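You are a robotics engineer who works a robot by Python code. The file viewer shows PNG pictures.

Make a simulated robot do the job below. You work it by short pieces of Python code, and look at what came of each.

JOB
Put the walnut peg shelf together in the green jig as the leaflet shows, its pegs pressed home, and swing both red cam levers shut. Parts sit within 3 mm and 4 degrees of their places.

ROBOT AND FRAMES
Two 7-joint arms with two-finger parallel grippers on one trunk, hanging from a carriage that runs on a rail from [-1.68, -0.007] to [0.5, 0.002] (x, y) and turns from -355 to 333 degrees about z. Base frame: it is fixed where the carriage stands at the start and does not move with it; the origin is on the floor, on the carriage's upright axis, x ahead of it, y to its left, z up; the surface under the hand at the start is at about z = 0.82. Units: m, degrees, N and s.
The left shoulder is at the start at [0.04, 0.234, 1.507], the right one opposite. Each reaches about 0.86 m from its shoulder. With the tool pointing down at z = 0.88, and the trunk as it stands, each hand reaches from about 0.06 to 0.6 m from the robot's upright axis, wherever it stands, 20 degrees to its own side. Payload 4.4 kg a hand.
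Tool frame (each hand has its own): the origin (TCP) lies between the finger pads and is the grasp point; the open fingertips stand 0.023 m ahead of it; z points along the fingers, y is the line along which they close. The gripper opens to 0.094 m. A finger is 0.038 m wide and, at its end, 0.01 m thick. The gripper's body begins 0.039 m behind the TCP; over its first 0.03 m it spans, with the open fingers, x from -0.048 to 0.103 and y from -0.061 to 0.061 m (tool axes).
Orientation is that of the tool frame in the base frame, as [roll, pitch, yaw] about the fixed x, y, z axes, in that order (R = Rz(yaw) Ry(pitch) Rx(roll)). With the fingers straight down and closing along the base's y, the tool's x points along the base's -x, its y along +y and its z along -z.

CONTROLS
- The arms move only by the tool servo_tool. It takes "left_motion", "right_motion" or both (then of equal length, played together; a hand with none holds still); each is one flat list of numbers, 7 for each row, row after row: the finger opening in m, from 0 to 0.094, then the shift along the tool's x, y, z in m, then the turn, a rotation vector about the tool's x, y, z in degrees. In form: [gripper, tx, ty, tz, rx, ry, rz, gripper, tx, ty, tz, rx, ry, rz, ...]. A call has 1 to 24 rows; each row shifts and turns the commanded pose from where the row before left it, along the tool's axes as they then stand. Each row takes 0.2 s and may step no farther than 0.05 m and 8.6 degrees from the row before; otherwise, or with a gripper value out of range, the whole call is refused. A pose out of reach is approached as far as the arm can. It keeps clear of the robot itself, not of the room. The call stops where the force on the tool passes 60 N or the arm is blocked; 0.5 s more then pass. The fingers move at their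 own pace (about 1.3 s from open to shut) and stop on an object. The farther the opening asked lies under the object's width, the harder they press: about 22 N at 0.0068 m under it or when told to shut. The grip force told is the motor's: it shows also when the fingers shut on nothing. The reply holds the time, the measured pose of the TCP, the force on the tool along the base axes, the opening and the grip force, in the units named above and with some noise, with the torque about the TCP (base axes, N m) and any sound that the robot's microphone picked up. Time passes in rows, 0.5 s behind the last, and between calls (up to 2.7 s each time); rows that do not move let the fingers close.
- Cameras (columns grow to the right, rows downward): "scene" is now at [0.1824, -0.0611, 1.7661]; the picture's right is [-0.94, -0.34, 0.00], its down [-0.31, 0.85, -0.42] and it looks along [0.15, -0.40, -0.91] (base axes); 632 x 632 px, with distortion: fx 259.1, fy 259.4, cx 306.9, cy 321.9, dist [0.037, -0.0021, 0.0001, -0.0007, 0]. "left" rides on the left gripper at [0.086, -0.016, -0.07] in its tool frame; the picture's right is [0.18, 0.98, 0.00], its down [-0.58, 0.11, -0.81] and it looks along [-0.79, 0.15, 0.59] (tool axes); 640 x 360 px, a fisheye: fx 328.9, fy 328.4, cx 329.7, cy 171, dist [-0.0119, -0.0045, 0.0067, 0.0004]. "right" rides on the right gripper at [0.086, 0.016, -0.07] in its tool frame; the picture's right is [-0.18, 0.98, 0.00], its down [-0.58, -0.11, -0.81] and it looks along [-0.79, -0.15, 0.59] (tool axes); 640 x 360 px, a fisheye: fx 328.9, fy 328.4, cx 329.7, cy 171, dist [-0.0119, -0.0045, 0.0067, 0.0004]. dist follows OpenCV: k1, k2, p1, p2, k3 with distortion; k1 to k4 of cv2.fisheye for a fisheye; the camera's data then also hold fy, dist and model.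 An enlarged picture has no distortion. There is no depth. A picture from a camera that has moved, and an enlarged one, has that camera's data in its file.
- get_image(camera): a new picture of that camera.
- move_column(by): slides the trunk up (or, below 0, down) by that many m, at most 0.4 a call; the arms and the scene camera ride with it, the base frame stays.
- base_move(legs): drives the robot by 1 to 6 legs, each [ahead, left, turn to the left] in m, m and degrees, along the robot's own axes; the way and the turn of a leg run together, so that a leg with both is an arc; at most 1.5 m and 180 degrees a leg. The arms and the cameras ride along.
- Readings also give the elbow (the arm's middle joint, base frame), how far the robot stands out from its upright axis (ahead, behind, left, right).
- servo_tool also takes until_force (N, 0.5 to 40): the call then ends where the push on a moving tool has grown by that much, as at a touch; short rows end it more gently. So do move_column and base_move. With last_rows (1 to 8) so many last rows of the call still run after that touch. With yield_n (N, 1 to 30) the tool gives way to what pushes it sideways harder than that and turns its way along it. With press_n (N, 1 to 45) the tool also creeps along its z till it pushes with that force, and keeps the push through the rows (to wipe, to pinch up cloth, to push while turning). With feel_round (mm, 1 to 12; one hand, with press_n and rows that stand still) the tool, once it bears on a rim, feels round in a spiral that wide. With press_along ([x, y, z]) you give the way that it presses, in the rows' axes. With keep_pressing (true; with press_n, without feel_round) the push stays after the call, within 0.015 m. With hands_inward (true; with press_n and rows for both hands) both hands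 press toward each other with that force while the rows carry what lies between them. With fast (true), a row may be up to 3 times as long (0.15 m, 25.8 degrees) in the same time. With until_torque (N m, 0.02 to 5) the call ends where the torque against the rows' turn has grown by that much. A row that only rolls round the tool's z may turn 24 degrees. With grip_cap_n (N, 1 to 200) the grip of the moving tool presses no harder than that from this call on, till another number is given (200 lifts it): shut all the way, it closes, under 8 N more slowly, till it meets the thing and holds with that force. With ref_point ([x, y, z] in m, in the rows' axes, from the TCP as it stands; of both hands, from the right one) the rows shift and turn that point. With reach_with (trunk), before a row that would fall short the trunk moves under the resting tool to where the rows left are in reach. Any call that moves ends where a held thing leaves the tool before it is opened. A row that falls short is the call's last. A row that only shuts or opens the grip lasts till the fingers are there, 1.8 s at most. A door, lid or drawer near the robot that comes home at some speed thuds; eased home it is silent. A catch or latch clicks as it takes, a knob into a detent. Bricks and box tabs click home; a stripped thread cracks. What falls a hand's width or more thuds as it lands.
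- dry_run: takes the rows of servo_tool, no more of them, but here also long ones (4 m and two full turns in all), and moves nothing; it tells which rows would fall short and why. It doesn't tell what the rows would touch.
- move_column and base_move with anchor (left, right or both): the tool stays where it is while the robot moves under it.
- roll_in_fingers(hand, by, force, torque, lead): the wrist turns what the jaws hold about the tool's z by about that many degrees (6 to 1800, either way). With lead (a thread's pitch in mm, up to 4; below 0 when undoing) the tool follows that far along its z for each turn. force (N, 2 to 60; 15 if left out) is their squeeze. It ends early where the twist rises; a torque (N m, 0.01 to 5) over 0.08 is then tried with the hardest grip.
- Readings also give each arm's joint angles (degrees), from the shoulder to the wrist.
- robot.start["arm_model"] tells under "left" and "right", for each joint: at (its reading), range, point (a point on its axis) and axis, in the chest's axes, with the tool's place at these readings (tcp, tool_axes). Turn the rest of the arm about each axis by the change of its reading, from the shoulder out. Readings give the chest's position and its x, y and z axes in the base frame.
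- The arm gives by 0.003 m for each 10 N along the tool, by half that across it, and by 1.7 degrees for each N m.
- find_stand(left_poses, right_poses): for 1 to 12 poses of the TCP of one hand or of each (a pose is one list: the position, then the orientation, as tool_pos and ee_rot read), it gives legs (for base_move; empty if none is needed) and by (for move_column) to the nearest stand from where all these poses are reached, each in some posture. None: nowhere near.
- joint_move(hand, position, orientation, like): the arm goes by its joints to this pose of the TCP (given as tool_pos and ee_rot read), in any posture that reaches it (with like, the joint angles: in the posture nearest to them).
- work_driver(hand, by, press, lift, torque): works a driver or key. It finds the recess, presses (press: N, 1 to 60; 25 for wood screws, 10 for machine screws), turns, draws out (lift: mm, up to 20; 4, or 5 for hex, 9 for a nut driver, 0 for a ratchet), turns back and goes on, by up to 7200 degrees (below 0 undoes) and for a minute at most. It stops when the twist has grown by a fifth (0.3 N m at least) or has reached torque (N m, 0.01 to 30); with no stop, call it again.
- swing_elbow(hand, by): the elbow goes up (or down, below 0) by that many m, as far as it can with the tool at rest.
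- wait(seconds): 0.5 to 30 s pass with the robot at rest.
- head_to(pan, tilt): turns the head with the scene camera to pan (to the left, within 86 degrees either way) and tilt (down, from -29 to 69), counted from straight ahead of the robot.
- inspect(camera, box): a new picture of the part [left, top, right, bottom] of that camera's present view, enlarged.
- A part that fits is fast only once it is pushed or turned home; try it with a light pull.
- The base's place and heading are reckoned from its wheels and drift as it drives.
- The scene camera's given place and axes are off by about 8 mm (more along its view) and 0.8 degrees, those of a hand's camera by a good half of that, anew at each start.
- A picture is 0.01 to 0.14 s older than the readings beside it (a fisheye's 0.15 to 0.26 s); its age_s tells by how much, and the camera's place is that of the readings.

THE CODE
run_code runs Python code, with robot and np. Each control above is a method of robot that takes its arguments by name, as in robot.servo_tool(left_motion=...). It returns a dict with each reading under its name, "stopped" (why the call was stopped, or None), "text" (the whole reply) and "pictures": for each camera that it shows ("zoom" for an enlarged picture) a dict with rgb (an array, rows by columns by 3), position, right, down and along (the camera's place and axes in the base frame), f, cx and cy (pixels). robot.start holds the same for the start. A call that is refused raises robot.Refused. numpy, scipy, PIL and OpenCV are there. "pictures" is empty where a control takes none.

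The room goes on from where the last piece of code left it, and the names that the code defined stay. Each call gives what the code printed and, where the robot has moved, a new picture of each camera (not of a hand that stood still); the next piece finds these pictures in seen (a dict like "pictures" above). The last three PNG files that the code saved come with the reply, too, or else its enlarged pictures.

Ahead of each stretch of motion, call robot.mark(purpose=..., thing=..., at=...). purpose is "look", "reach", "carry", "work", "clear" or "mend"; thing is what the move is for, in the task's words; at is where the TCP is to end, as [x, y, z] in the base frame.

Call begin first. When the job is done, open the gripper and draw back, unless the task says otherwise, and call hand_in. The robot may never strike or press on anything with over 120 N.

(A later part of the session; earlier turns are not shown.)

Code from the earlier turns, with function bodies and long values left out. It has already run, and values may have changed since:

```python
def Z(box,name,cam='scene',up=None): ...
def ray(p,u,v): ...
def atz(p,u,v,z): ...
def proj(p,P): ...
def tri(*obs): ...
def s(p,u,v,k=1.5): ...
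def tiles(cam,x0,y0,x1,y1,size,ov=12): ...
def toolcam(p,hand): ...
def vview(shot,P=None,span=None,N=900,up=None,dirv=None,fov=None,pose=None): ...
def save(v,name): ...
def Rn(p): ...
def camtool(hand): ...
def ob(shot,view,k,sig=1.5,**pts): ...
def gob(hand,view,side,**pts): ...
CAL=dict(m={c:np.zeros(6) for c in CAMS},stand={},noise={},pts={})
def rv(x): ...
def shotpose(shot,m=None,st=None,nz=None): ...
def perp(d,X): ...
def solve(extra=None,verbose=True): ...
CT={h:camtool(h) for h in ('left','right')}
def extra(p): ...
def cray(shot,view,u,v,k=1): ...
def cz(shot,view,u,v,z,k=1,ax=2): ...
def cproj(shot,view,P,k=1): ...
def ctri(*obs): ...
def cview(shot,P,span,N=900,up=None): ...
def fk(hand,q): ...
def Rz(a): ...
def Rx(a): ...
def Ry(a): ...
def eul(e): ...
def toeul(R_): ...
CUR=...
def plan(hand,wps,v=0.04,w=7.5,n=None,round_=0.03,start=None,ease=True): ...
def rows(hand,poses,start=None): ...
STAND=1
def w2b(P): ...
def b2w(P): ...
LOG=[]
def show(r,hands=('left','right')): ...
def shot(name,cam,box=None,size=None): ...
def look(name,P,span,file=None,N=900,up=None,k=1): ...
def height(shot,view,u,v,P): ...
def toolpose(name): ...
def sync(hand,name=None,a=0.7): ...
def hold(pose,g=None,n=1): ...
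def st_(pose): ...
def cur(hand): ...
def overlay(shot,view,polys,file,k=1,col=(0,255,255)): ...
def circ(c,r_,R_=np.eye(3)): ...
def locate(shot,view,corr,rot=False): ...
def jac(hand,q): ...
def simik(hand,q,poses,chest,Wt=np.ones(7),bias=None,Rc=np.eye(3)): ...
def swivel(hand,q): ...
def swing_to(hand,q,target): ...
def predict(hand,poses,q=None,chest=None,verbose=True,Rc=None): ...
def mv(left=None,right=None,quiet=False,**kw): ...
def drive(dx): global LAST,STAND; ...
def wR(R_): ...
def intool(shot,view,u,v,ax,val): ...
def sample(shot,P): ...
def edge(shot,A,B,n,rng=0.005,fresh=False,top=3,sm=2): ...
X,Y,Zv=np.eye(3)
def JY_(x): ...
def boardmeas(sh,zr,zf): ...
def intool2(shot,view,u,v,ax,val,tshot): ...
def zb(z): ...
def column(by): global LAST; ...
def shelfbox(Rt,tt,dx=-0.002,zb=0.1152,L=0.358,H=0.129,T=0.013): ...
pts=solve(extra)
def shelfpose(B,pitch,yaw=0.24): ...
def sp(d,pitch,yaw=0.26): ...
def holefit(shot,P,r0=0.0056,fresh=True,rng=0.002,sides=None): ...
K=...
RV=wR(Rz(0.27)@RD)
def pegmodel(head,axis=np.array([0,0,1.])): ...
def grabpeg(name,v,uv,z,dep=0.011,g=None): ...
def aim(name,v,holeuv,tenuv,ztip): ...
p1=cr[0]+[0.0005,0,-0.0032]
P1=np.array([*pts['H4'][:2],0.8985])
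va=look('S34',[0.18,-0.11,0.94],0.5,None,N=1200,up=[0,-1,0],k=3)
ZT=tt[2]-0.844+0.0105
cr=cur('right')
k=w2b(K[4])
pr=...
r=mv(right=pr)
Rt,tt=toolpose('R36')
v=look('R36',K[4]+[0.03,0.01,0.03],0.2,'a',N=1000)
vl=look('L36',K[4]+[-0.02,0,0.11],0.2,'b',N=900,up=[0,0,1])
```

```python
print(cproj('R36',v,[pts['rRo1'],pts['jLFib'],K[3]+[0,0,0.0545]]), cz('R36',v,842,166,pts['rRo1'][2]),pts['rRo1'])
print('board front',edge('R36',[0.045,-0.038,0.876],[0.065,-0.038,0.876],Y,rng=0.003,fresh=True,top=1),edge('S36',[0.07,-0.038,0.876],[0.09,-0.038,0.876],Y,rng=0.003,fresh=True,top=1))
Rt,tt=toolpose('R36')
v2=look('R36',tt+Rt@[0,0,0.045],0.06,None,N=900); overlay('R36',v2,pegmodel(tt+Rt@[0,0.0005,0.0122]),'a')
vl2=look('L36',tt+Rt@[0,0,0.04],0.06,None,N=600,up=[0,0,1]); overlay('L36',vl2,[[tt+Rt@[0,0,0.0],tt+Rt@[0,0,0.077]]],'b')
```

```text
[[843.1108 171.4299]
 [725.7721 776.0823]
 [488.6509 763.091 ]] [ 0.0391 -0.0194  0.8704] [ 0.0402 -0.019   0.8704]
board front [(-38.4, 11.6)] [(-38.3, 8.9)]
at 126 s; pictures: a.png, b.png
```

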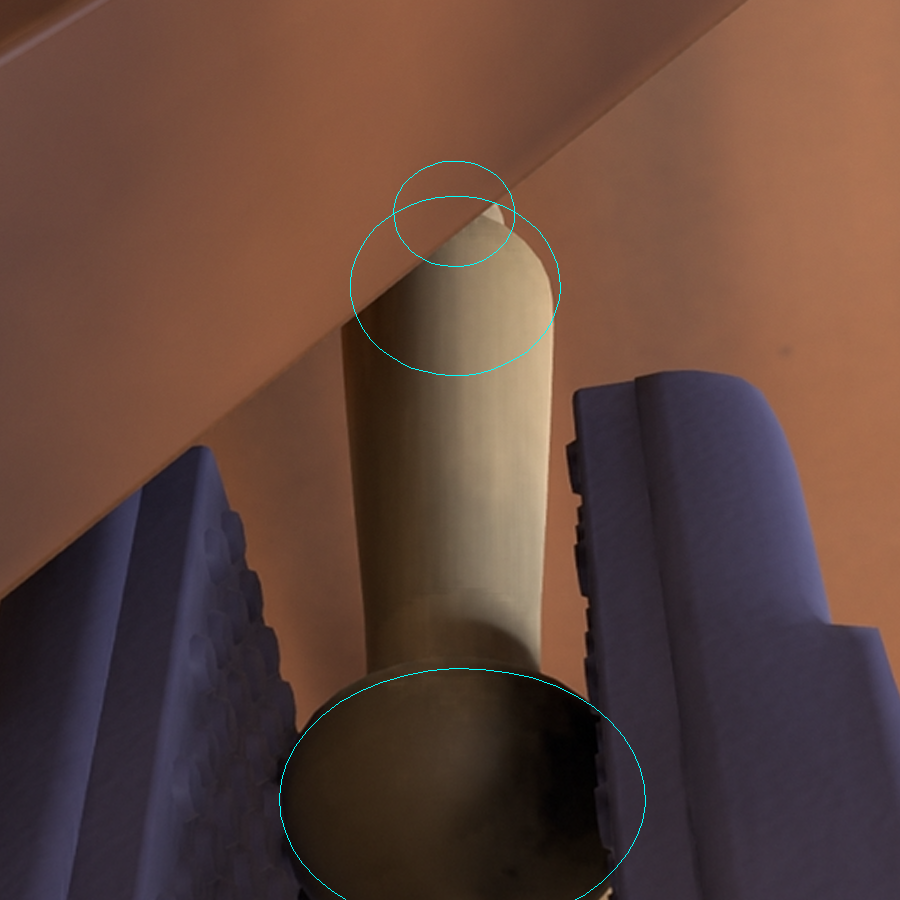

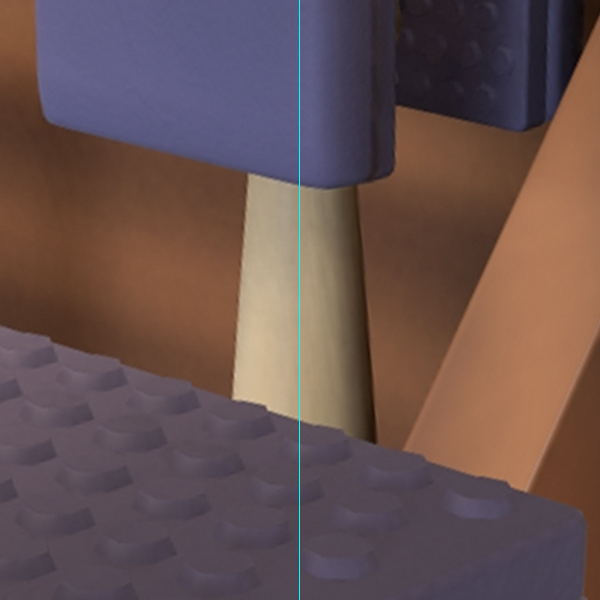

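```python
def insert(d,ztip,thing,comp=-0.002):
    cr=cur('right'); top=cr[0]+d
    pr=plan('right',[(top+[0,0,0.006],None,None)],n=3,ease=False)
    pr+=plan('right',[(top+[0,0,-0.0125],None,None)],start=st_(pr[-1]),n=9,ease=False)
    robot.mark(purpose='work',thing=thing,at=list(map(float,top-[0,0,0.0105])))
    r=mv(right=pr,until_force=8)
    p=robot.get_image(camera='right')['pictures']['right']; z=(r['right_tool_pos'][2]+(np.array(p['position'])-eul(r['right_ee_rot'])@CT['right'][1])[2])/2
    depth=0.876+ztip-z; print('tenon depth',depth)
    CUR['right']['p'][:2]=top[:2]; CUR['right']['R']=cr[1]
    if depth<0.0032: return r,False
    cr=cur('right')
    pr=plan('right',[(cr[0]+[comp,0,-(0.0105-depth)-0.0085],None,None)],n=7,ease=False); pr+=hold(pr[-1],n=1)
    return mv(right=pr,until_force=35),True
r,ok=insert(np.array([-0.002,0.0,0.876+ZT-tt[2]]),ZT,'second peg pressed home',comp=-0.0015)
shot('R37','right'); shot('L37','left'); Rt,tt=toolpose('R37'); print(ok,tt,'shoulder above board',tt[2]-ZT+0.0105-0.876)
vl=look('L37',K[4]+[-0.02,0,0.11],0.2,'b',N=700,up=[0,0,1])
```

```text
t 129.2 stopped stopped in row 11 (right hand): the force on the tool changed by as much as was asked; the commanded pose now lies on the row's line, as far along as the tool got out [0.368, 0.094, 0.405, 0.298] chest [-0.2648, -0.0008, 1.6166] {"right joints allow a turn about the tool's z of": [20.0, -280.0], 'stops so far': 1, 'stopped in row 11 (right hand)': "the force on the tool changed by as much as was asked; the commanded pose now lies on the row's line, as far along as the tool got"}
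  right [0.0532, -0.1038, 0.9481] [180.0, 0.1, -179.8] F [1.9, 0.9, -0.6] T [0.03, -0.06, -0.02] w 0.0186 22.5 q [-5.6, -6.5, -13.6, 74.8, -8.2, -71.0, 14.9] el [-0.2332, -0.1841, 1.2437] | cmd [ 0.0532 -0.1038  0.9481]
tenon depth 0.00578289178304392
t 130.9 stopped None out [0.369, 0.094, 0.404, 0.298] chest [-0.2646, -0.001, 1.6168] {"right joints allow a turn about the tool's z of": [20.0, -270.0], 'heard': 'snap', 'stops so far': 1}
  right [0.0533, -0.1035, 0.942] [-180.0, 0.2, -179.7] F [0.3, 0.0, 18.7] T [-0.02, -0.02, 0.02] w 0.0186 21.4 q [-5.2, -6.6, -13.6, 73.2, -8.3, -69.7, 15.1] el [-0.2297, -0.1879, 1.2482] | cmd [ 0.0508 -0.1036  0.9349]
True [ 0.0545 -0.1043  0.9421] shoulder above board -0.000581143519804872
at 131 s; pictures: scene, right, b.png
```

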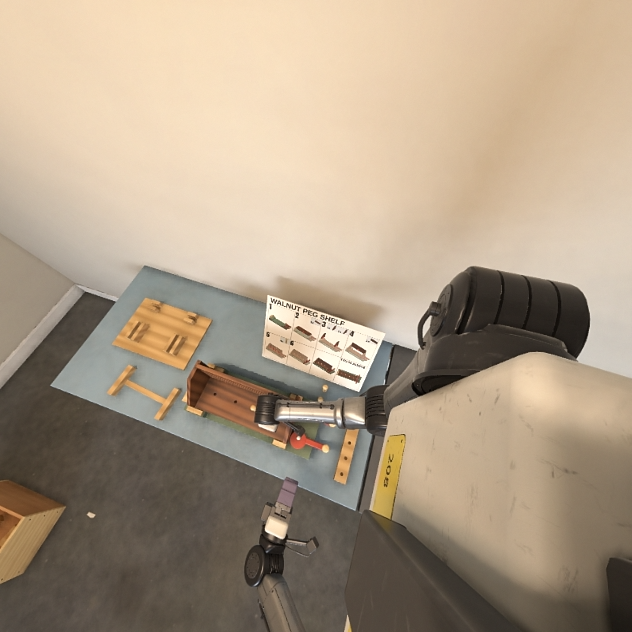

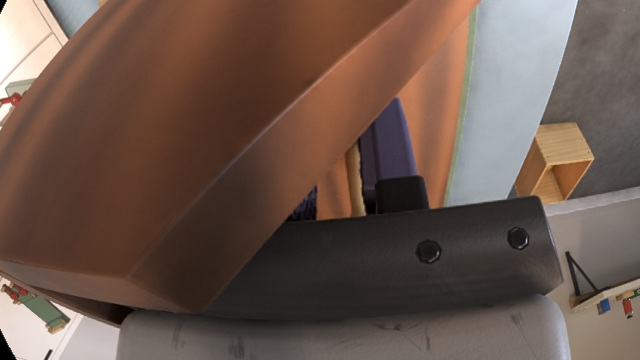

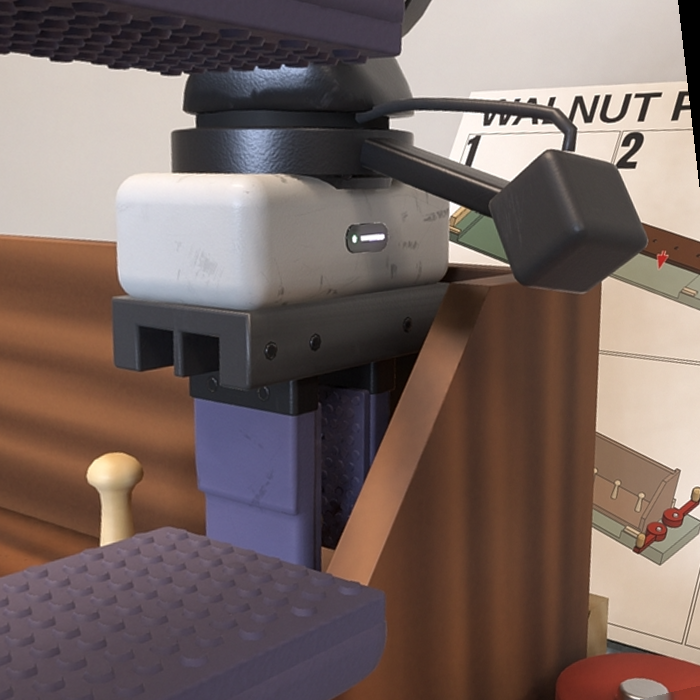

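```python
def pull(up,dx):
    cr=cur('right'); pr=plan('right',[(cr[0]+[dx,0,up],None,None)],n=4); pr+=hold(pr[-1],n=2); return mv(right=pr)
r=pull(0.009,0.0015)
```

```text
t 132.2 stopped None out [0.367, 0.095, 0.405, 0.298] chest [-0.265, -0.0007, 1.6166] {'left_mean force': [-0.19, 0.06, -0.3], 'right_mean force': [0.62, 0.74, -3.29], "right joints allow a turn about the tool's z of": [20.0, -280.0], 'stops so far': 1}
  right [0.0532, -0.104, 0.9416] [180.0, 0.0, -179.7] F [0.3, -0.2, -3.4] T [0.07, -0.09, 0.01] w 0.0186 21.9 q [-5.4, -6.6, -13.6, 73.5, -8.1, -70.0, 15.0] el [-0.231, -0.1845, 1.244] | cmd [ 0.0523 -0.1036  0.9439]
at 132 s; pictures: scene
```

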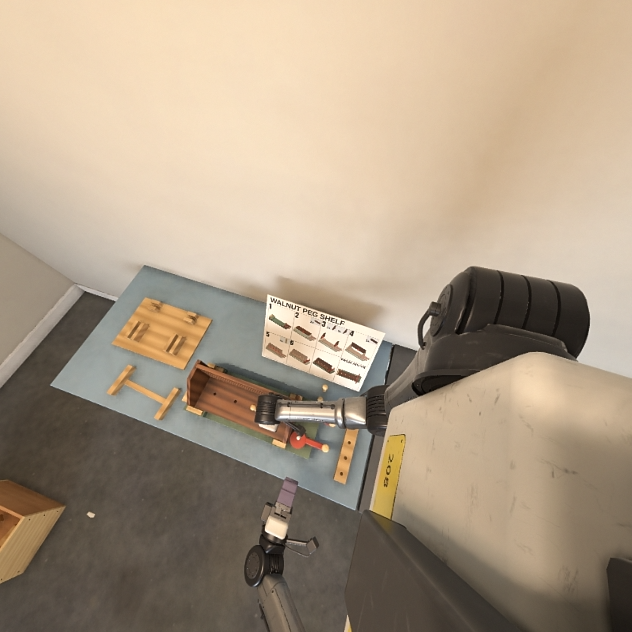

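```python
cr=cur('right'); p1=cr[0]+[0.0003,0,-0.0015]
P3=np.array([*pts['P3h'][:2],0.885]); RL=Ry(-8)@RV
pr=[(p1,cr[1],0.0),(p1,cr[1],0.035)]
pr+=plan('right',[(p1+[0,0.001,0.075],None,None),(p1+[0,0,0.125],None,None),(w2b(P3+[0,0,0.175]),RL,None),(w2b(P3-RL[:,2]*0.055),None,None)],start=st_(pr[-1]),v=0.036,round_=0.03)
predict('right',pr); print(np.array([x[0] for x in pr]))
robot.mark(purpose='reach',thing='third peg, behind the jig',at=list(map(float,w2b(P3+[0,0,0.012]))))
r=mv(right=pr)
shot('R38','right'); shot('S38','scene'); shot('L38','left')
v=look('R38',P3+[0,0.01,-0.01],0.11,None,N=800); overlay('R38',v,pegmodel(P3)[:2],'a'); print(toolpose('R38')[1],cproj('R38',v,P3))
va=look('S38',[0.18,-0.11,0.94],0.5,None,N=1000,up=[0,-1,0],k=3); overlay('S38',va,pegmodel(K[3]+[0,0,0.0545])[:1]+pegmodel(K[4]+[0,0,0.0545])[:1],'b')
for i in (1,2): print(i,holefit('S38',K[i]))
```

```text
right elbow ymin -0.287 zmin 1.244 end [-0.3798 -0.2789  1.2759] q [-29.   7.  -4.  92.   4. -55.   5.] margin [ 32.  16. 132.  27. 155.  24. 157.] sw 8
[[ 0.0526 -0.1036  0.9424]
 [ 0.0526 -0.1036  0.9424]
 [ 0.0526 -0.1033  0.96  ]
 [ 0.0526 -0.1029  0.9952]
 [ 0.0526 -0.1029  1.0304]
 [ 0.0492 -0.1076  1.06  ]
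 [ 0.0315 -0.1294  1.0662]
 [ 0.0092 -0.1567  1.0649]
 [-0.013  -0.1839  1.0636]
 [-0.0353 -0.2112  1.0623]
 [-0.0575 -0.2383  1.0609]
 [-0.0729 -0.2563  1.0481]
 [-0.0774 -0.2594  1.0168]
 [-0.0796 -0.2594  0.9816]
 [-0.0814 -0.2594  0.9535]
 [-0.0823 -0.2594  0.9395]]
t 136.3 stopped None out [0.251, 0.183, 0.405, 0.337] chest [-0.265, -0.0008, 1.6167] {"right joints allow a turn about the tool's z of": [50.0, -300.0], 'stops so far': 1}
  right [-0.0806, -0.2591, 0.9403] [179.9, 7.8, -179.3] F [-0.2, -0.5, -0.5] T [0.01, 0.02, -0.02] w 0.0353 0.0 q [-28.6, 7.5, -4.4, 92.0, 4.4, -55.2, 4.2] el [-0.3798, -0.279, 1.2773] | cmd [-0.0823 -0.2594  0.9395]
[-0.0798 -0.2604  0.9403] [[328.4156 455.8921]]
1 (array([ 0.3051, -0.1022,  0.876 ]), np.float64(0.005037815067621896))
2 (array([ 0.2212, -0.1025,  0.876 ]), np.float64(0.0052619521026600734))
at 136 s; pictures: scene, right, a.png, b.png
```

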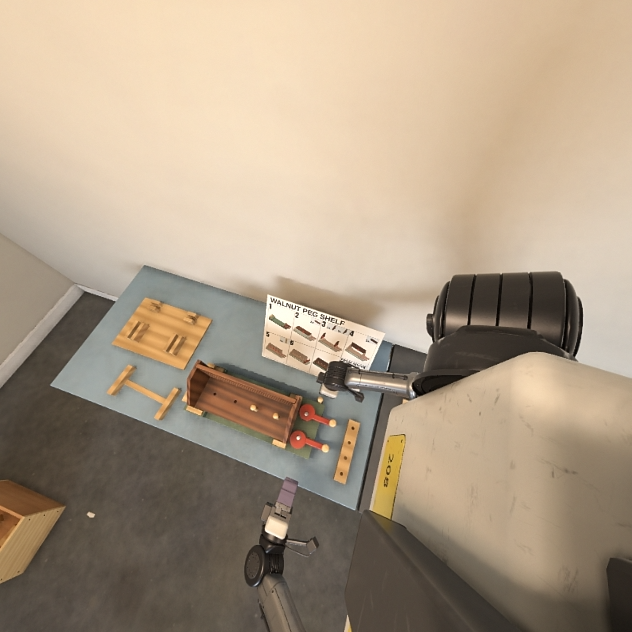

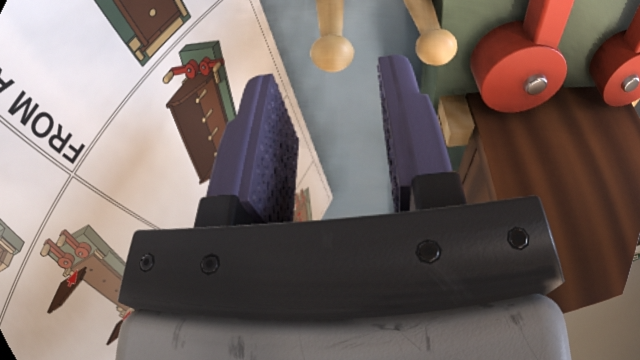

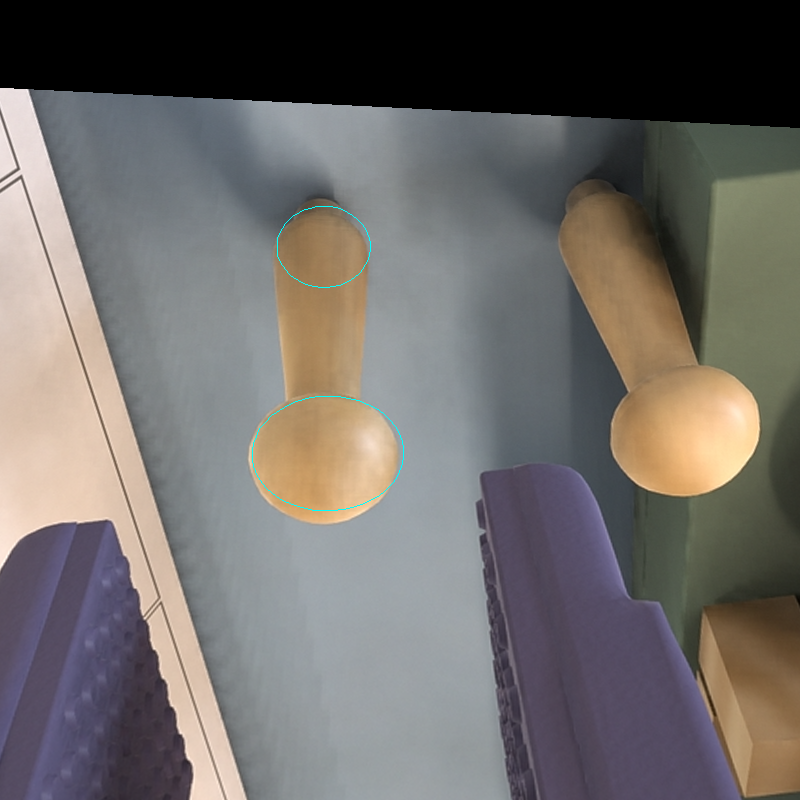

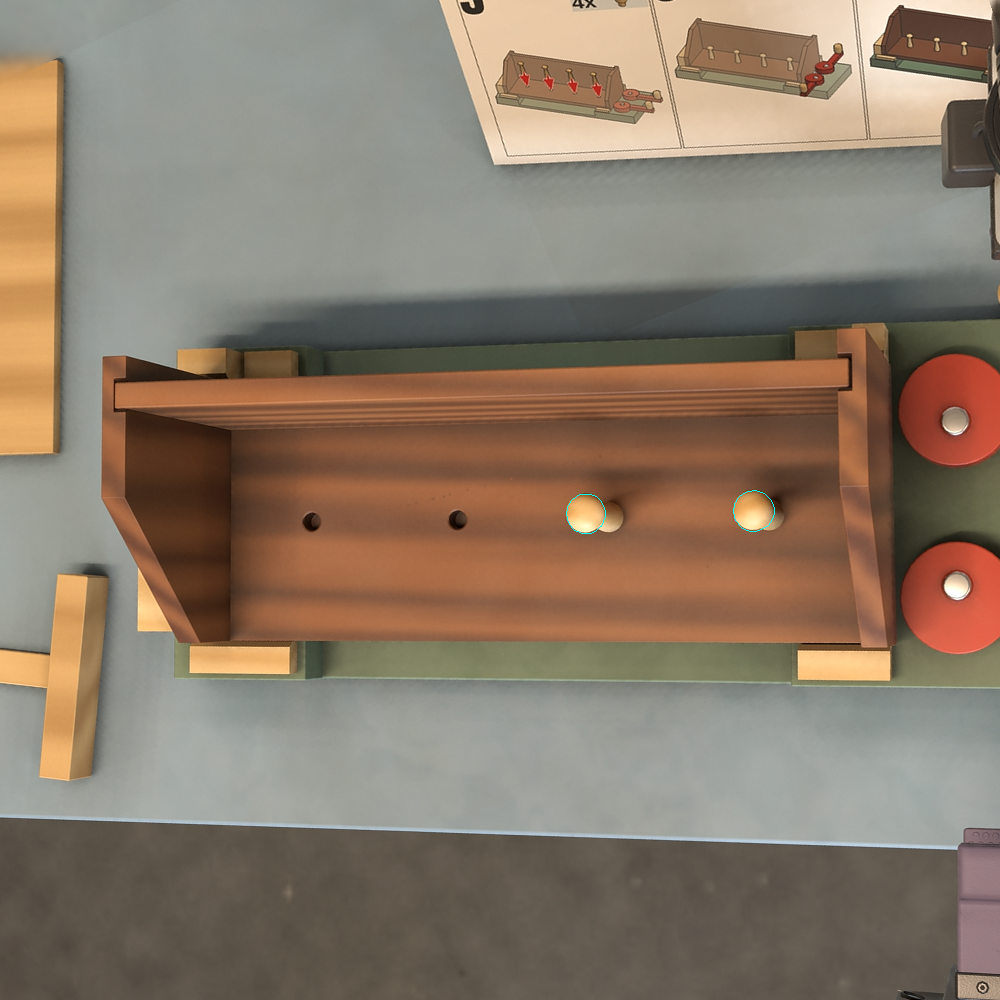

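```python
P2=cz('R38',v,685.5,430.5,0.885); print('P2',P2)
r,hd=grabpeg('R38',v,(324,458),0.885,dep=0.012)
assert r['stopped'] is None and 0.016<r['right_width']<0.021
shot('R39','right'); Rt,tt=toolpose('R39'); ZT=tt[2]-0.82; print(tt,'ztip',ZT)
v39=look('R39',hd+[0,0,-0.025],0.09,None,N=700); overlay('R39',v39,pegmodel(hd),'b')
cr=cur('right')
pr=plan('right',[(cr[0]+[0,0,0.11],None,None),([-0.04,-0.22,1.108],None,None)],v=0.036,round_=0.03)
robot.mark(purpose='carry',thing='third peg to the hole by the fence',at=[0.303,-0.102,0.942])
r=mv(right=pr); assert r['stopped'] is None
r=drive(0.12)
shot('S40','scene'); shot('R40','right')
va=look('S40',[0.13,-0.12,0.93],0.56,'a',N=1300,up=[0,-1,0],k=3)
print(holefit('S40',K[1]),holefit('S40',K[2]))
```

```text
P2 [-0.0708 -0.2129  0.885 ]
head [-0.0736 -0.2605  0.885 ] move [ 0.0046 -0.0002 -0.0434]
t 138.7 stopped None out [0.251, 0.157, 0.405, 0.332] chest [-0.265, -0.0008, 1.6166] {'left_mean force': [0.34, -0.01, -0.21], 'right_mean force': [0.42, 0.11, 0.12], "right joints allow a turn about the tool's z of": [60.0, -310.0], 'stops so far': 1}
  right [-0.0765, -0.2598, 0.8956] [179.9, 7.8, -179.3] F [0.6, 0.5, -0.3] T [0.02, -0.02, 0.01] w 0.0182 22.3 q [-23.9, 6.8, -5.0, 80.3, 4.6, -48.2, 3.5] el [-0.3501, -0.2768, 1.2638] | cmd [-0.0777 -0.2595  0.8961]
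[-0.076  -0.2612  0.8956] ztip 0.07556320849495635
t 140.7 stopped None out [0.27, 0.184, 0.404, 0.325] chest [-0.265, -0.0008, 1.6166] {"right joints allow a turn about the tool's z of": [40.0, -290.0], 'stops so far': 1}
  right [-0.0373, -0.2212, 1.1075] [179.9, 7.7, -179.3] F [0.5, -0.5, 0.0] T [0.01, -0.03, 0.0] w 0.0182 21.6 q [-29.5, 5.8, -6.8, 123.9, 0.8, -86.3, 7.6] el [-0.3864, -0.2673, 1.2773] | cmd [-0.04  -0.22   1.108]
t 142.2 stopped None out [0.27, 0.184, 0.405, 0.325] chest [-0.1459, -0.0002, 1.6171] {'stops so far': 1}
  left [0.0511, 0.0644, 1.0183] [-91.3, 0.4, -179.9] F [-0.3, 0.6, -0.9] T [0.01, 0.01, 0.0] w 0.0598 0.0 q [-12.2, 16.6, -30.5, 68.2, 117.8, -68.5, -43.8] el [-0.1529, 0.3263, 1.2548] | cmd [0.0544 0.0642 1.0199]
  right [0.0802, -0.2204, 1.1076] [-180.0, 7.7, -179.3] F [-0.1, -0.6, 0.3] T [0.05, -0.02, 0.04] w 0.0182 21.9 q [-29.5, 5.8, -6.8, 123.8, 0.8, -86.2, 7.6] el [-0.2638, -0.2683, 1.276] | cmd [ 0.0794 -0.2191  1.1085]
(array([ 0.3057, -0.102 ,  0.876 ]), np.float64(0.005060604263967435)) (array([ 0.2218, -0.1022,  0.876 ]), np.float64(0.005348969036624932))
at 142 s; pictures: scene, right, left, b.png, a.png
```

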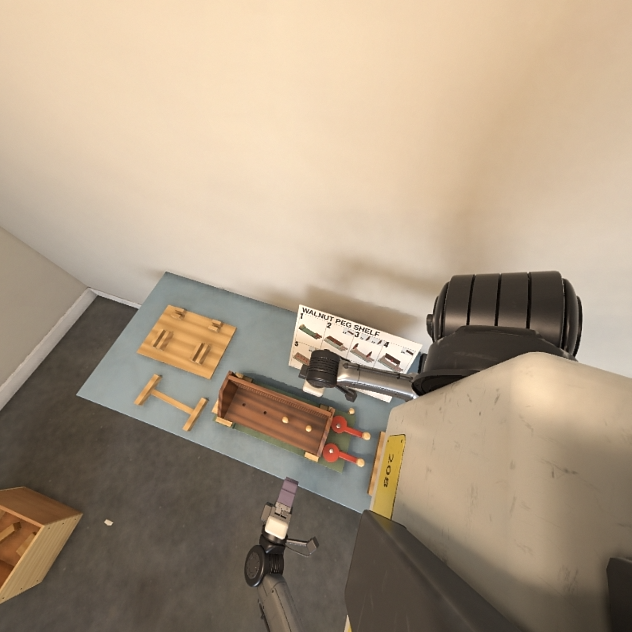

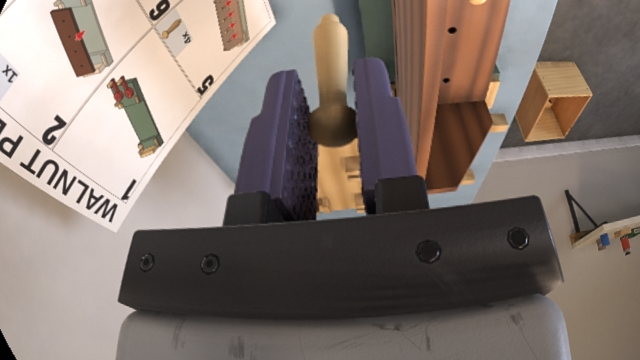

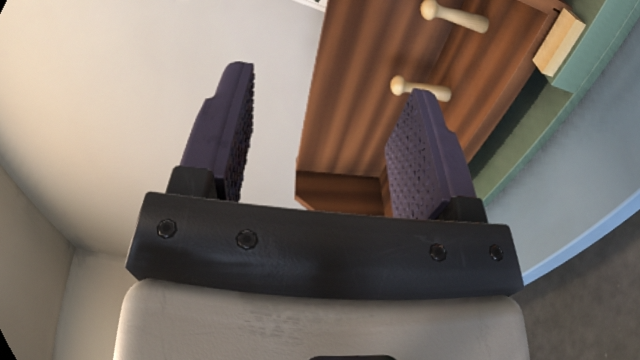

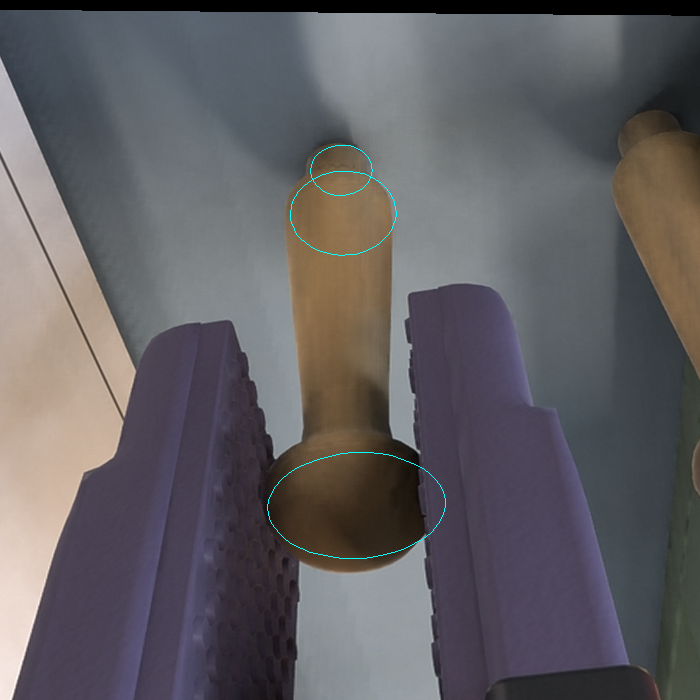

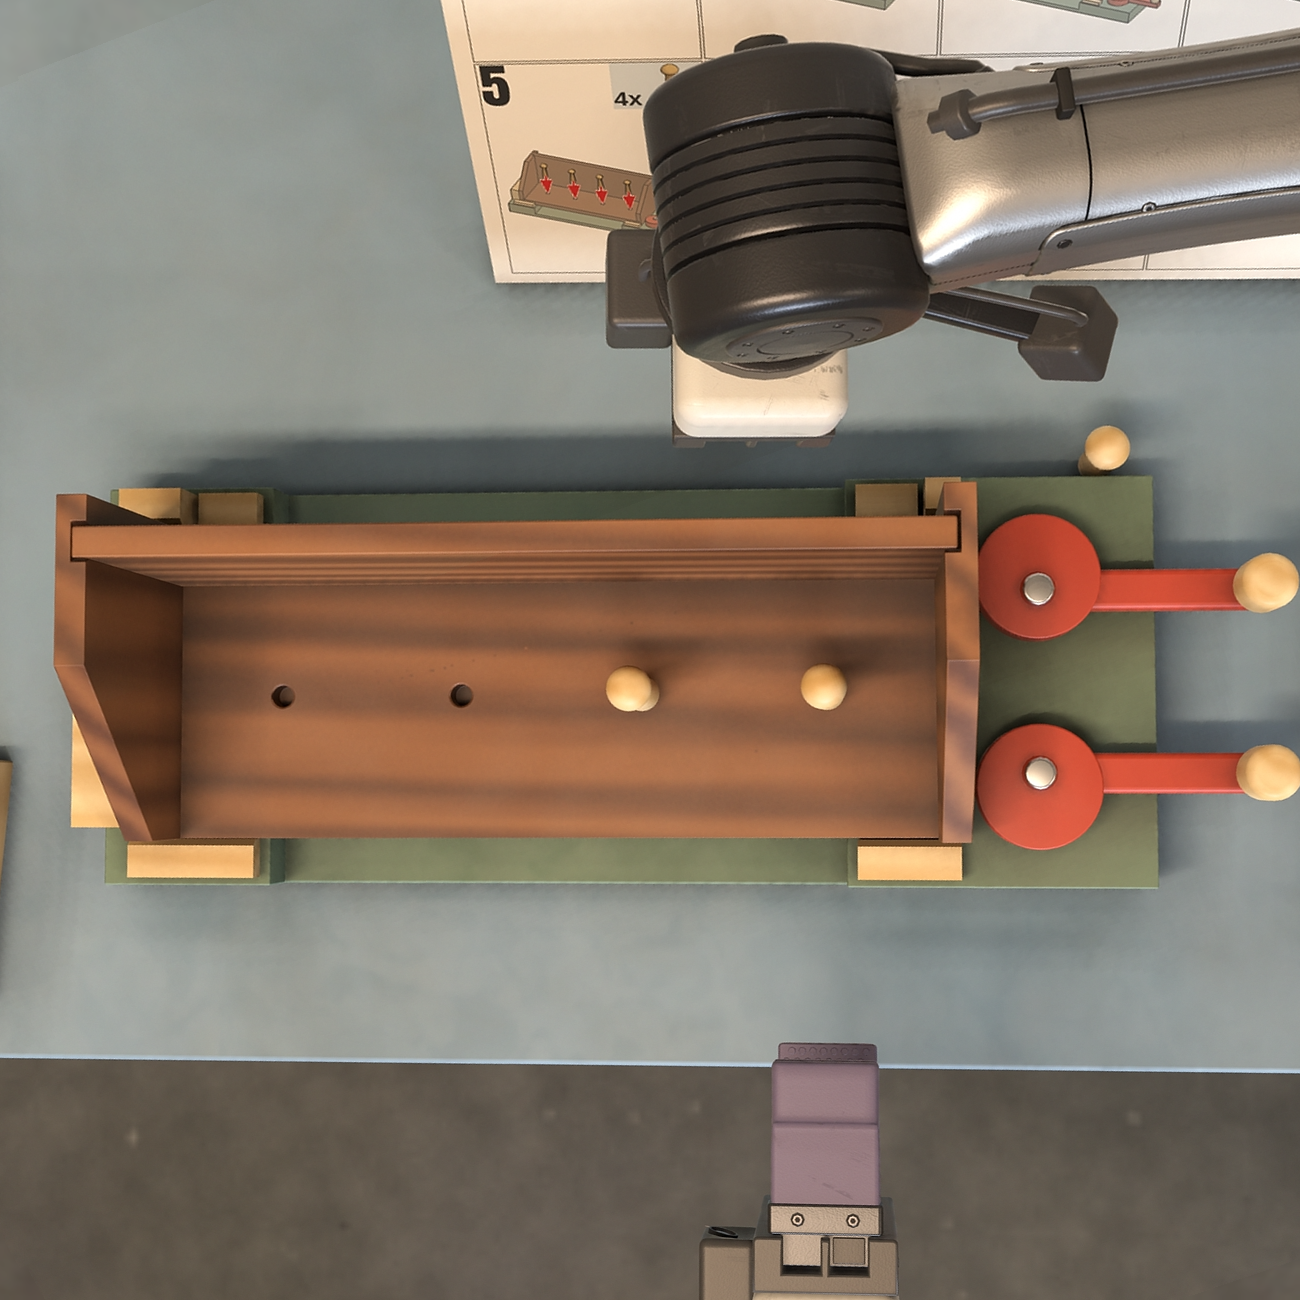

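```python
CAL['stand'][STAND]=CAL['stand'][STAND]+np.array([-0.0005,-0.0001,0])
K[1]=np.array([0.3052,-0.1021,0.876]); K[2]=np.array([0.2213,-0.1024,0.876])
sync('right','R40',0.3); k=w2b(K[1]); print(CUR['right']['p'],toolpose('R40')[1])
pr=plan('right',[([0.215,-0.115,1.108],None,None),([k[0]-0.004,k[1]+0.001,1.04],None,None),([k[0]-0.002,k[1]+0.001,0.964],None,None)],v=0.033,round_=0.025)
predict('right',pr+[(pr[-1][0]-[0,0,0.03],pr[-1][1],0)]); print(np.array([x[0] for x in pr]))
r=mv(right=pr)
shot('R41','right'); shot('L41','left'); Rt,tt=toolpose('R41'); print(tt)
v=look('R41',K[1]+[0,0,0.012],0.05,'a',N=800)
vl=look('L41',K[1]+[0,0,0.08],0.2,'b',N=800,up=[0,0,1])
```

```text
[ 0.0799 -0.2196  1.1084] [ 0.0812 -0.2215  1.1082]
right elbow ymin -0.260 zmin 1.244 end [ 0.0134 -0.178   1.2661] q [ 14.  -8. -12.  48.  -7. -56.  16.] margin [ 38.  15. 132.  21. 155.  23. 156.] sw 8
[[ 0.0919 -0.2103  1.1084]
 [ 0.1161 -0.1916  1.1083]
 [ 0.1403 -0.1729  1.1082]
 [ 0.1644 -0.1541  1.1081]
 [ 0.1886 -0.1354  1.1081]
 [ 0.2127 -0.1191  1.105 ]
 [ 0.2366 -0.1114  1.091 ]
 [ 0.2603 -0.1074  1.0722]
 [ 0.284  -0.1034  1.0533]
 [ 0.2993 -0.1009  1.0302]
 [ 0.302  -0.1005  1.0007]
 [ 0.3027 -0.1005  0.9762]
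 [ 0.303  -0.1005  0.964 ]]
t 145.2 stopped None out [0.491, 0.094, 0.404, 0.299] chest [-0.1457, 0.0, 1.6171] {"right joints allow a turn about the tool's z of": [20.0, -260.0], 'stops so far': 1}
  right [0.3039, -0.1003, 0.9628] [-180.0, 7.7, -179.3] F [-0.4, -1.3, 0.6] T [0.01, 0.0, 0.0] w 0.0182 22.5 q [11.2, -7.5, -12.6, 58.2, -7.0, -63.3, 15.0] el [-0.0047, -0.1781, 1.2584] | cmd [ 0.303  -0.1005  0.964 ]
[ 0.3042 -0.1009  0.9631]
at 145 s; pictures: scene, right, a.png, b.png
```

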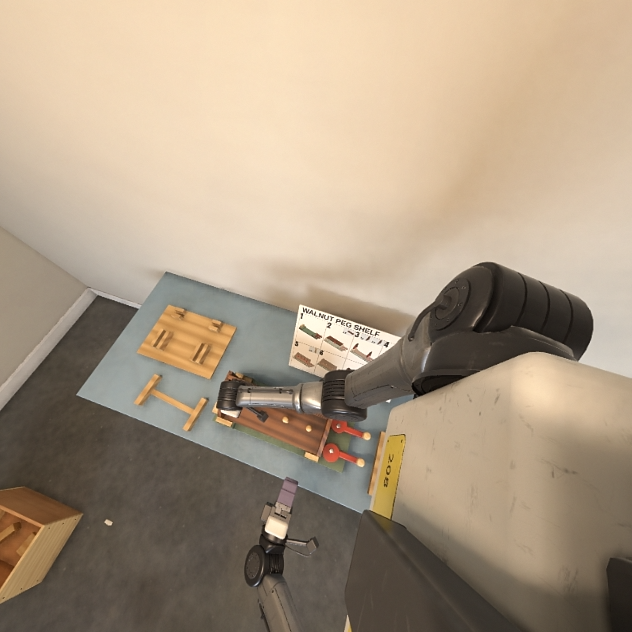

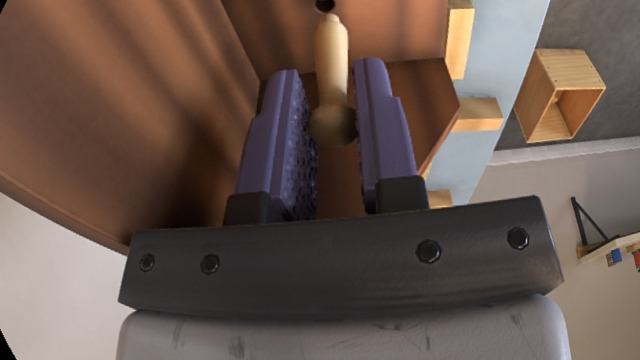

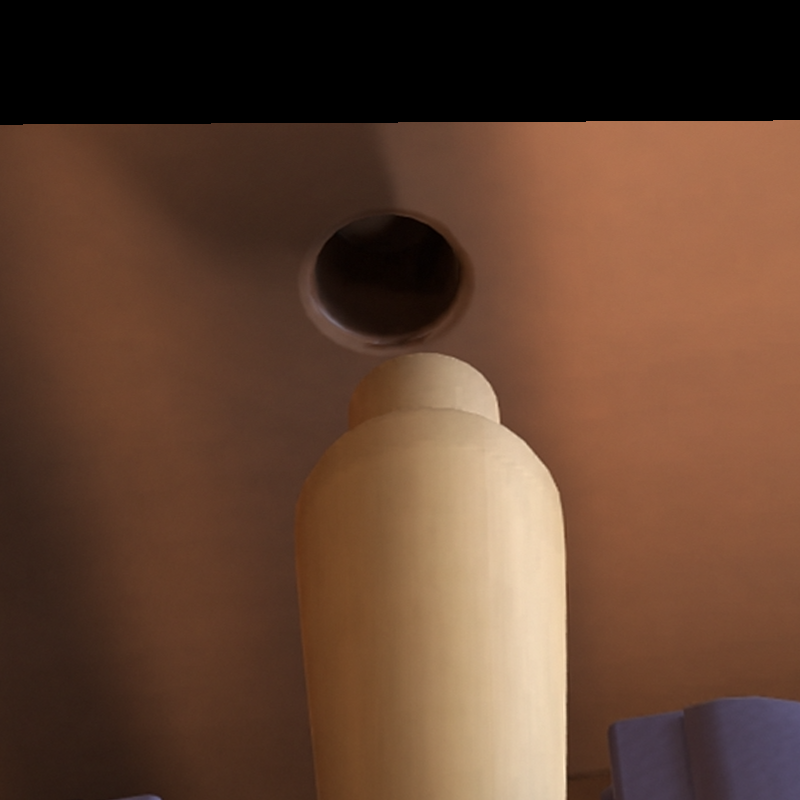

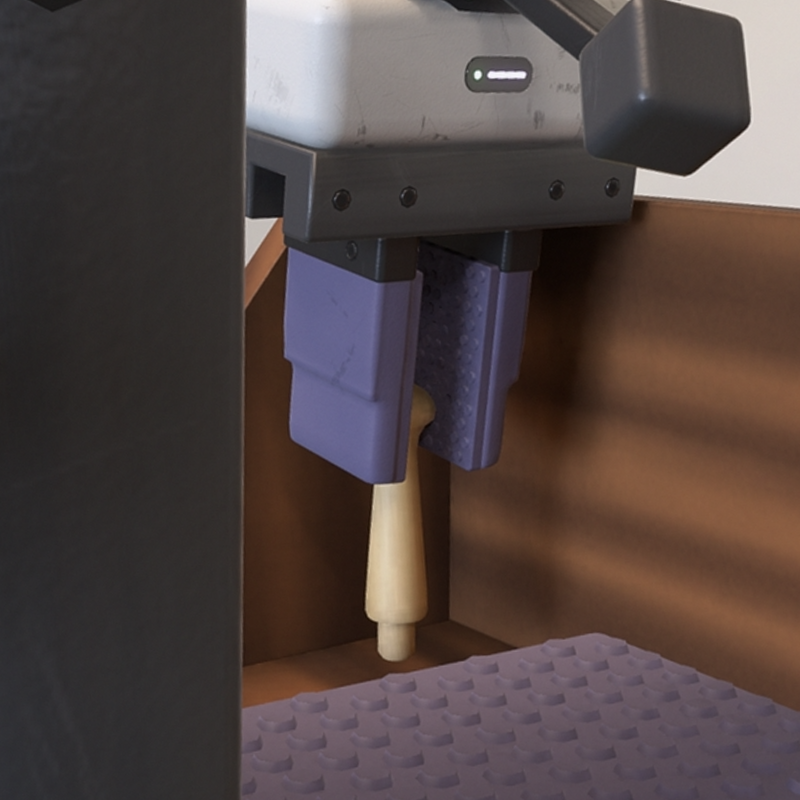

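```python
d=aim('R41',v,(386,283),(424,412),ZT)
r,ok=insert(d,ZT,'third peg pressed home',comp=-0.004)
shot('R42','right'); shot('L42','left'); Rt,tt=toolpose('R42'); print(ok,tt,'shoulder above board',tt[2]-ZT+0.0105-0.876)
vl=look('L42',K[1]+[0,0,0.06],0.16,'b',N=700,up=[0,0,1])
```

```text
hole [ 0.3041 -0.1025  0.876 ] tenon [ 0.3061 -0.1007  0.8885] in tool [ 0.0084 -0.0001  0.0741] d [-0.0019 -0.0018 -0.0125]
t 147.5 stopped stopped in row 9 (right hand): the force on the tool changed by as much as was asked; the commanded pose now lies on the row's line, as far along as the tool got out [0.489, 0.094, 0.405, 0.299] chest [-0.1457, 0.0001, 1.617] {"right joints allow a turn about the tool's z of": [20.0, -250.0], 'stops so far': 1, 'stopped in row 9 (right hand)': "the force on the tool changed by as much as was asked; the commanded pose now lies on the row's line, as far along as the tool got"}
  right [0.3012, -0.1005, 0.9524] [179.9, 7.6, -179.3] F [-1.1, 0.4, 2.0] T [0.06, -0.01, -0.02] w 0.0182 21.9 q [11.9, -7.5, -12.5, 55.0, -7.0, -60.9, 15.2] el [-0.0018, -0.1785, 1.262] | cmd [ 0.3012 -0.1005  0.9524]
tenon depth -0.0002807108832814098
False [ 0.3013 -0.1011  0.9521] shoulder above board 0.011044989699603103
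at 148 s; pictures: scene, right, a.png, b.png
```

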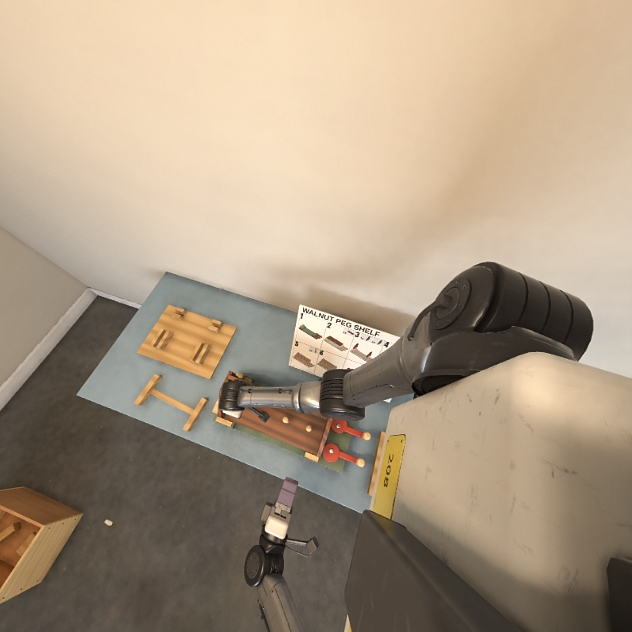

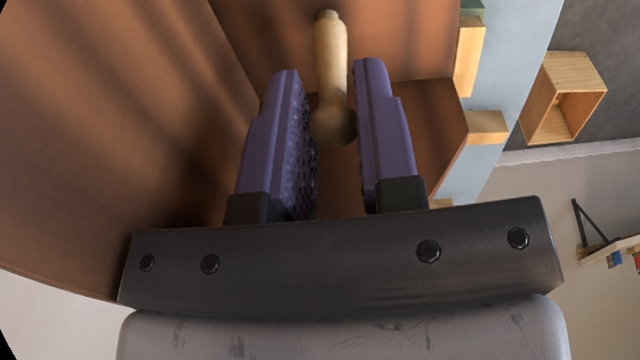

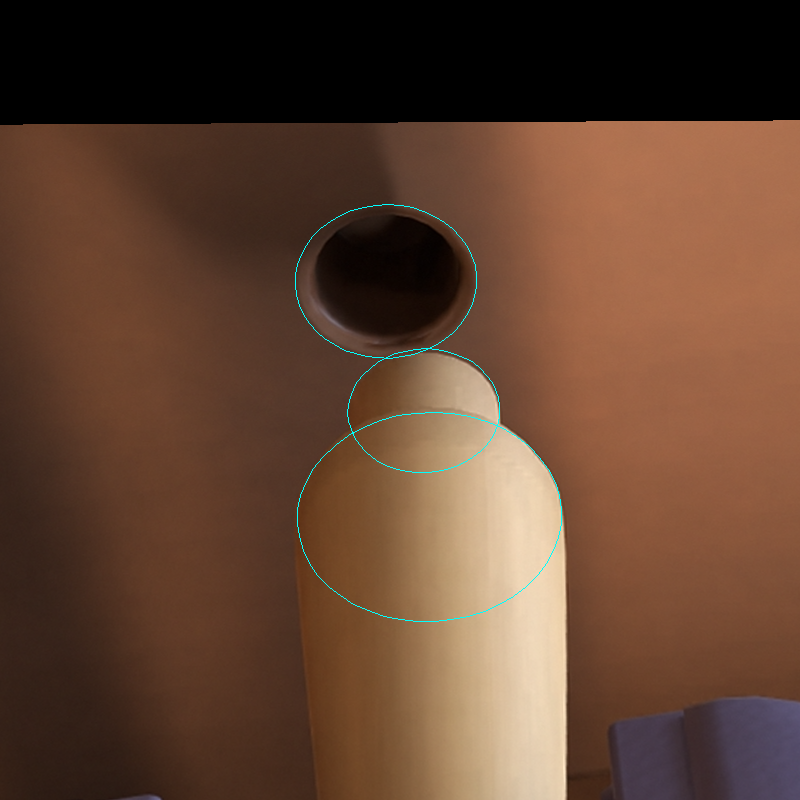

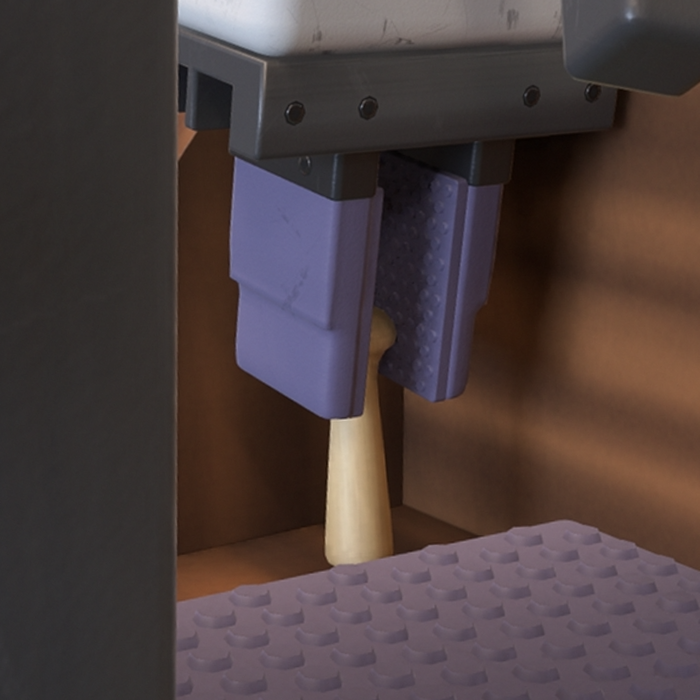

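```python
v=look('R42',K[1]+[0,0,0.008],0.05,None,N=800); overlay('R42',v,[circ(K[1],0.0058)],'a'); save(v,'c')
v2=look('R42',K[1]+[0,0,0.04],0.09,None,N=800); overlay('R42',v2,pegmodel(tt+Rt@[-0.0006,0,0.0108]),'b')
print(LOG[-1][2]['text'][-400:])
```

```text
heading: [-0.1461, 0.0001, -0.5]
stands out: [0.489, 0.094, 0.405, 0.299]
chest position: [-0.1457, 0.0001, 1.617]
chest axes: [[1.0, -0.0091, 0.0001], [0.0091, 1.0, 0.0], [-0.0001, 0.0, 1.0]]
head pan, tilt: [-69.8, 65.1]
stops so far: 1
stopped in row 9 (right hand): the force on the tool changed by as much as was asked; the commanded pose now lies on the row's line, as far along as the tool got
at 148 s; pictures: a.png, c.png, b.png
```

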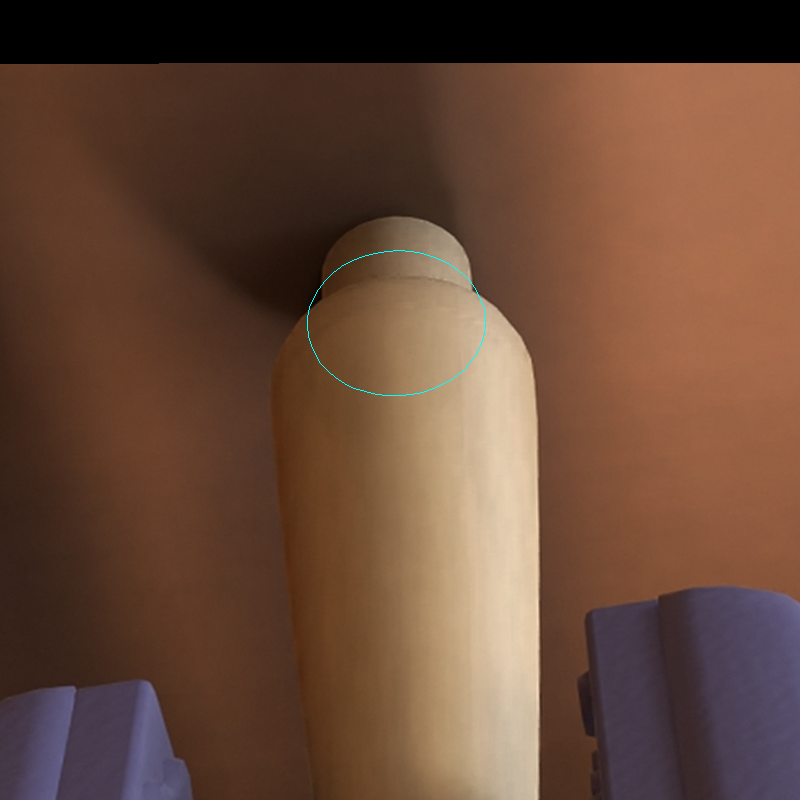

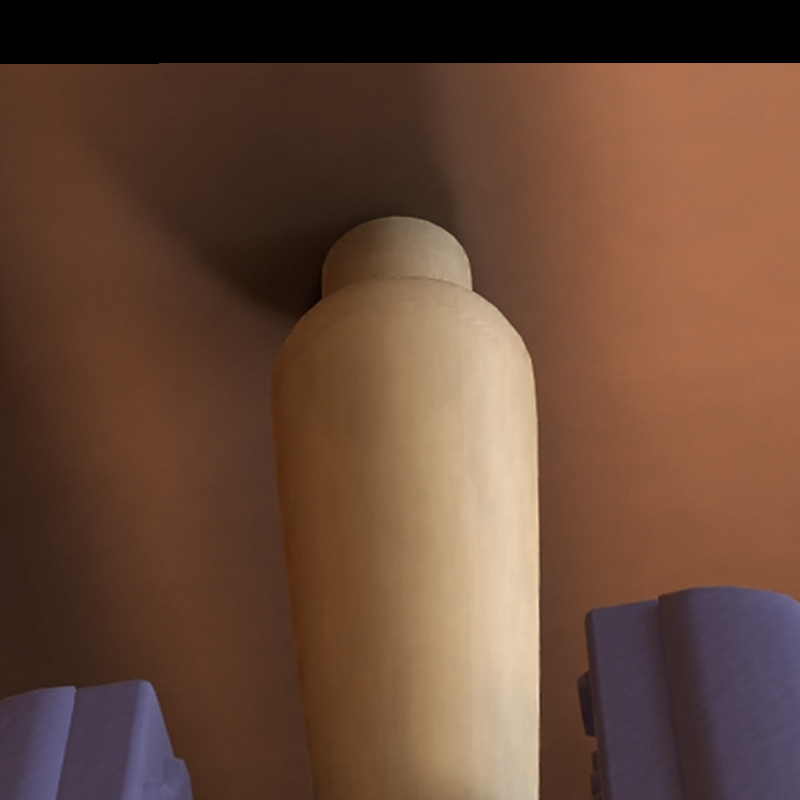

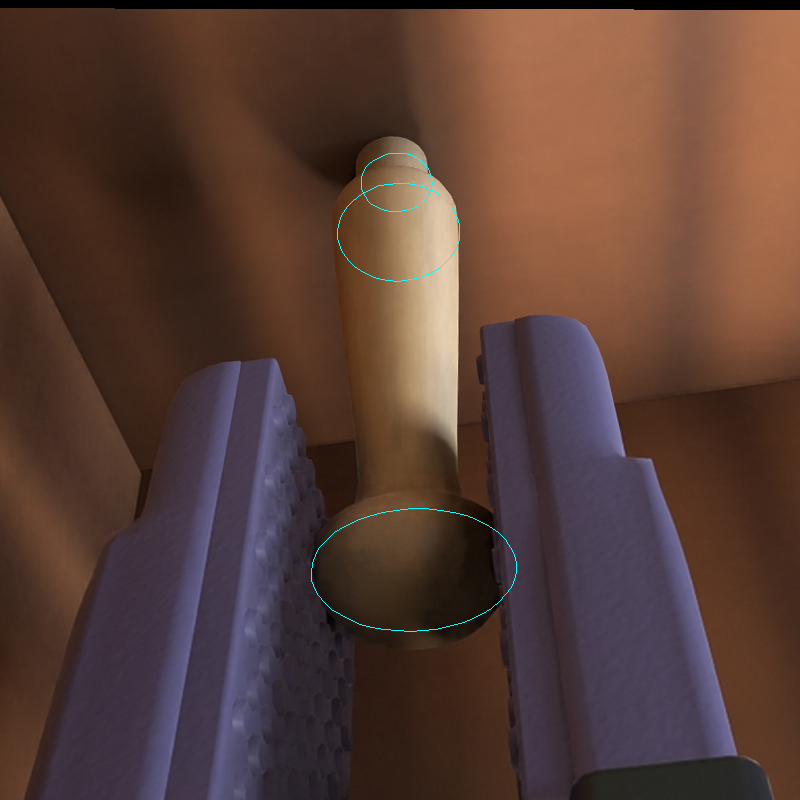

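```python
print(cz('R42',v,397,276,0.877))
cr=cur('right'); ZT=0.0763
pr=[(cr[0]+[0,0,0.003],cr[1],0.0),(cr[0]+[0.0006,0,0.005],Ry(-1)@cr[1],0.0),(cr[0]+[0.0012,0,0.005],Ry(-2)@cr[1],0.0)]
robot.mark(purpose='mend',thing='third peg onto its hole',at=list(map(float,pr[-1][0])))
r=mv(right=pr)
shot('R43','right'); shot('L43','left'); Rt,tt=toolpose('R43'); print(tt)
v=look('R43',K[1]+[0,0,0.008],0.05,'a',N=800)
vl=look('L43',K[1]+[0,0,0.035],0.09,'b',N=700,up=[0,0,1])
```

```text
[ 0.3007 -0.1013  0.877 ]
t 148.4 stopped None out [0.488, 0.094, 0.405, 0.298] chest [-0.1458, 0.0001, 1.617] {"right joints allow a turn about the tool's z of": [20.0, -260.0], 'stops so far': 1}
  right [0.3025, -0.1013, 0.956] [-179.9, 9.7, -179.2] F [-0.3, 0.0, 0.9] T [0.01, -0.05, -0.01] w 0.0181 22.0 q [10.6, -7.3, -12.8, 57.5, -7.8, -60.2, 15.6] el [-0.0085, -0.1804, 1.2595] | cmd [ 0.3023 -0.1024  0.9574]
[ 0.3021 -0.1022  0.956 ]
at 148 s; pictures: scene, right, a.png, b.png
```

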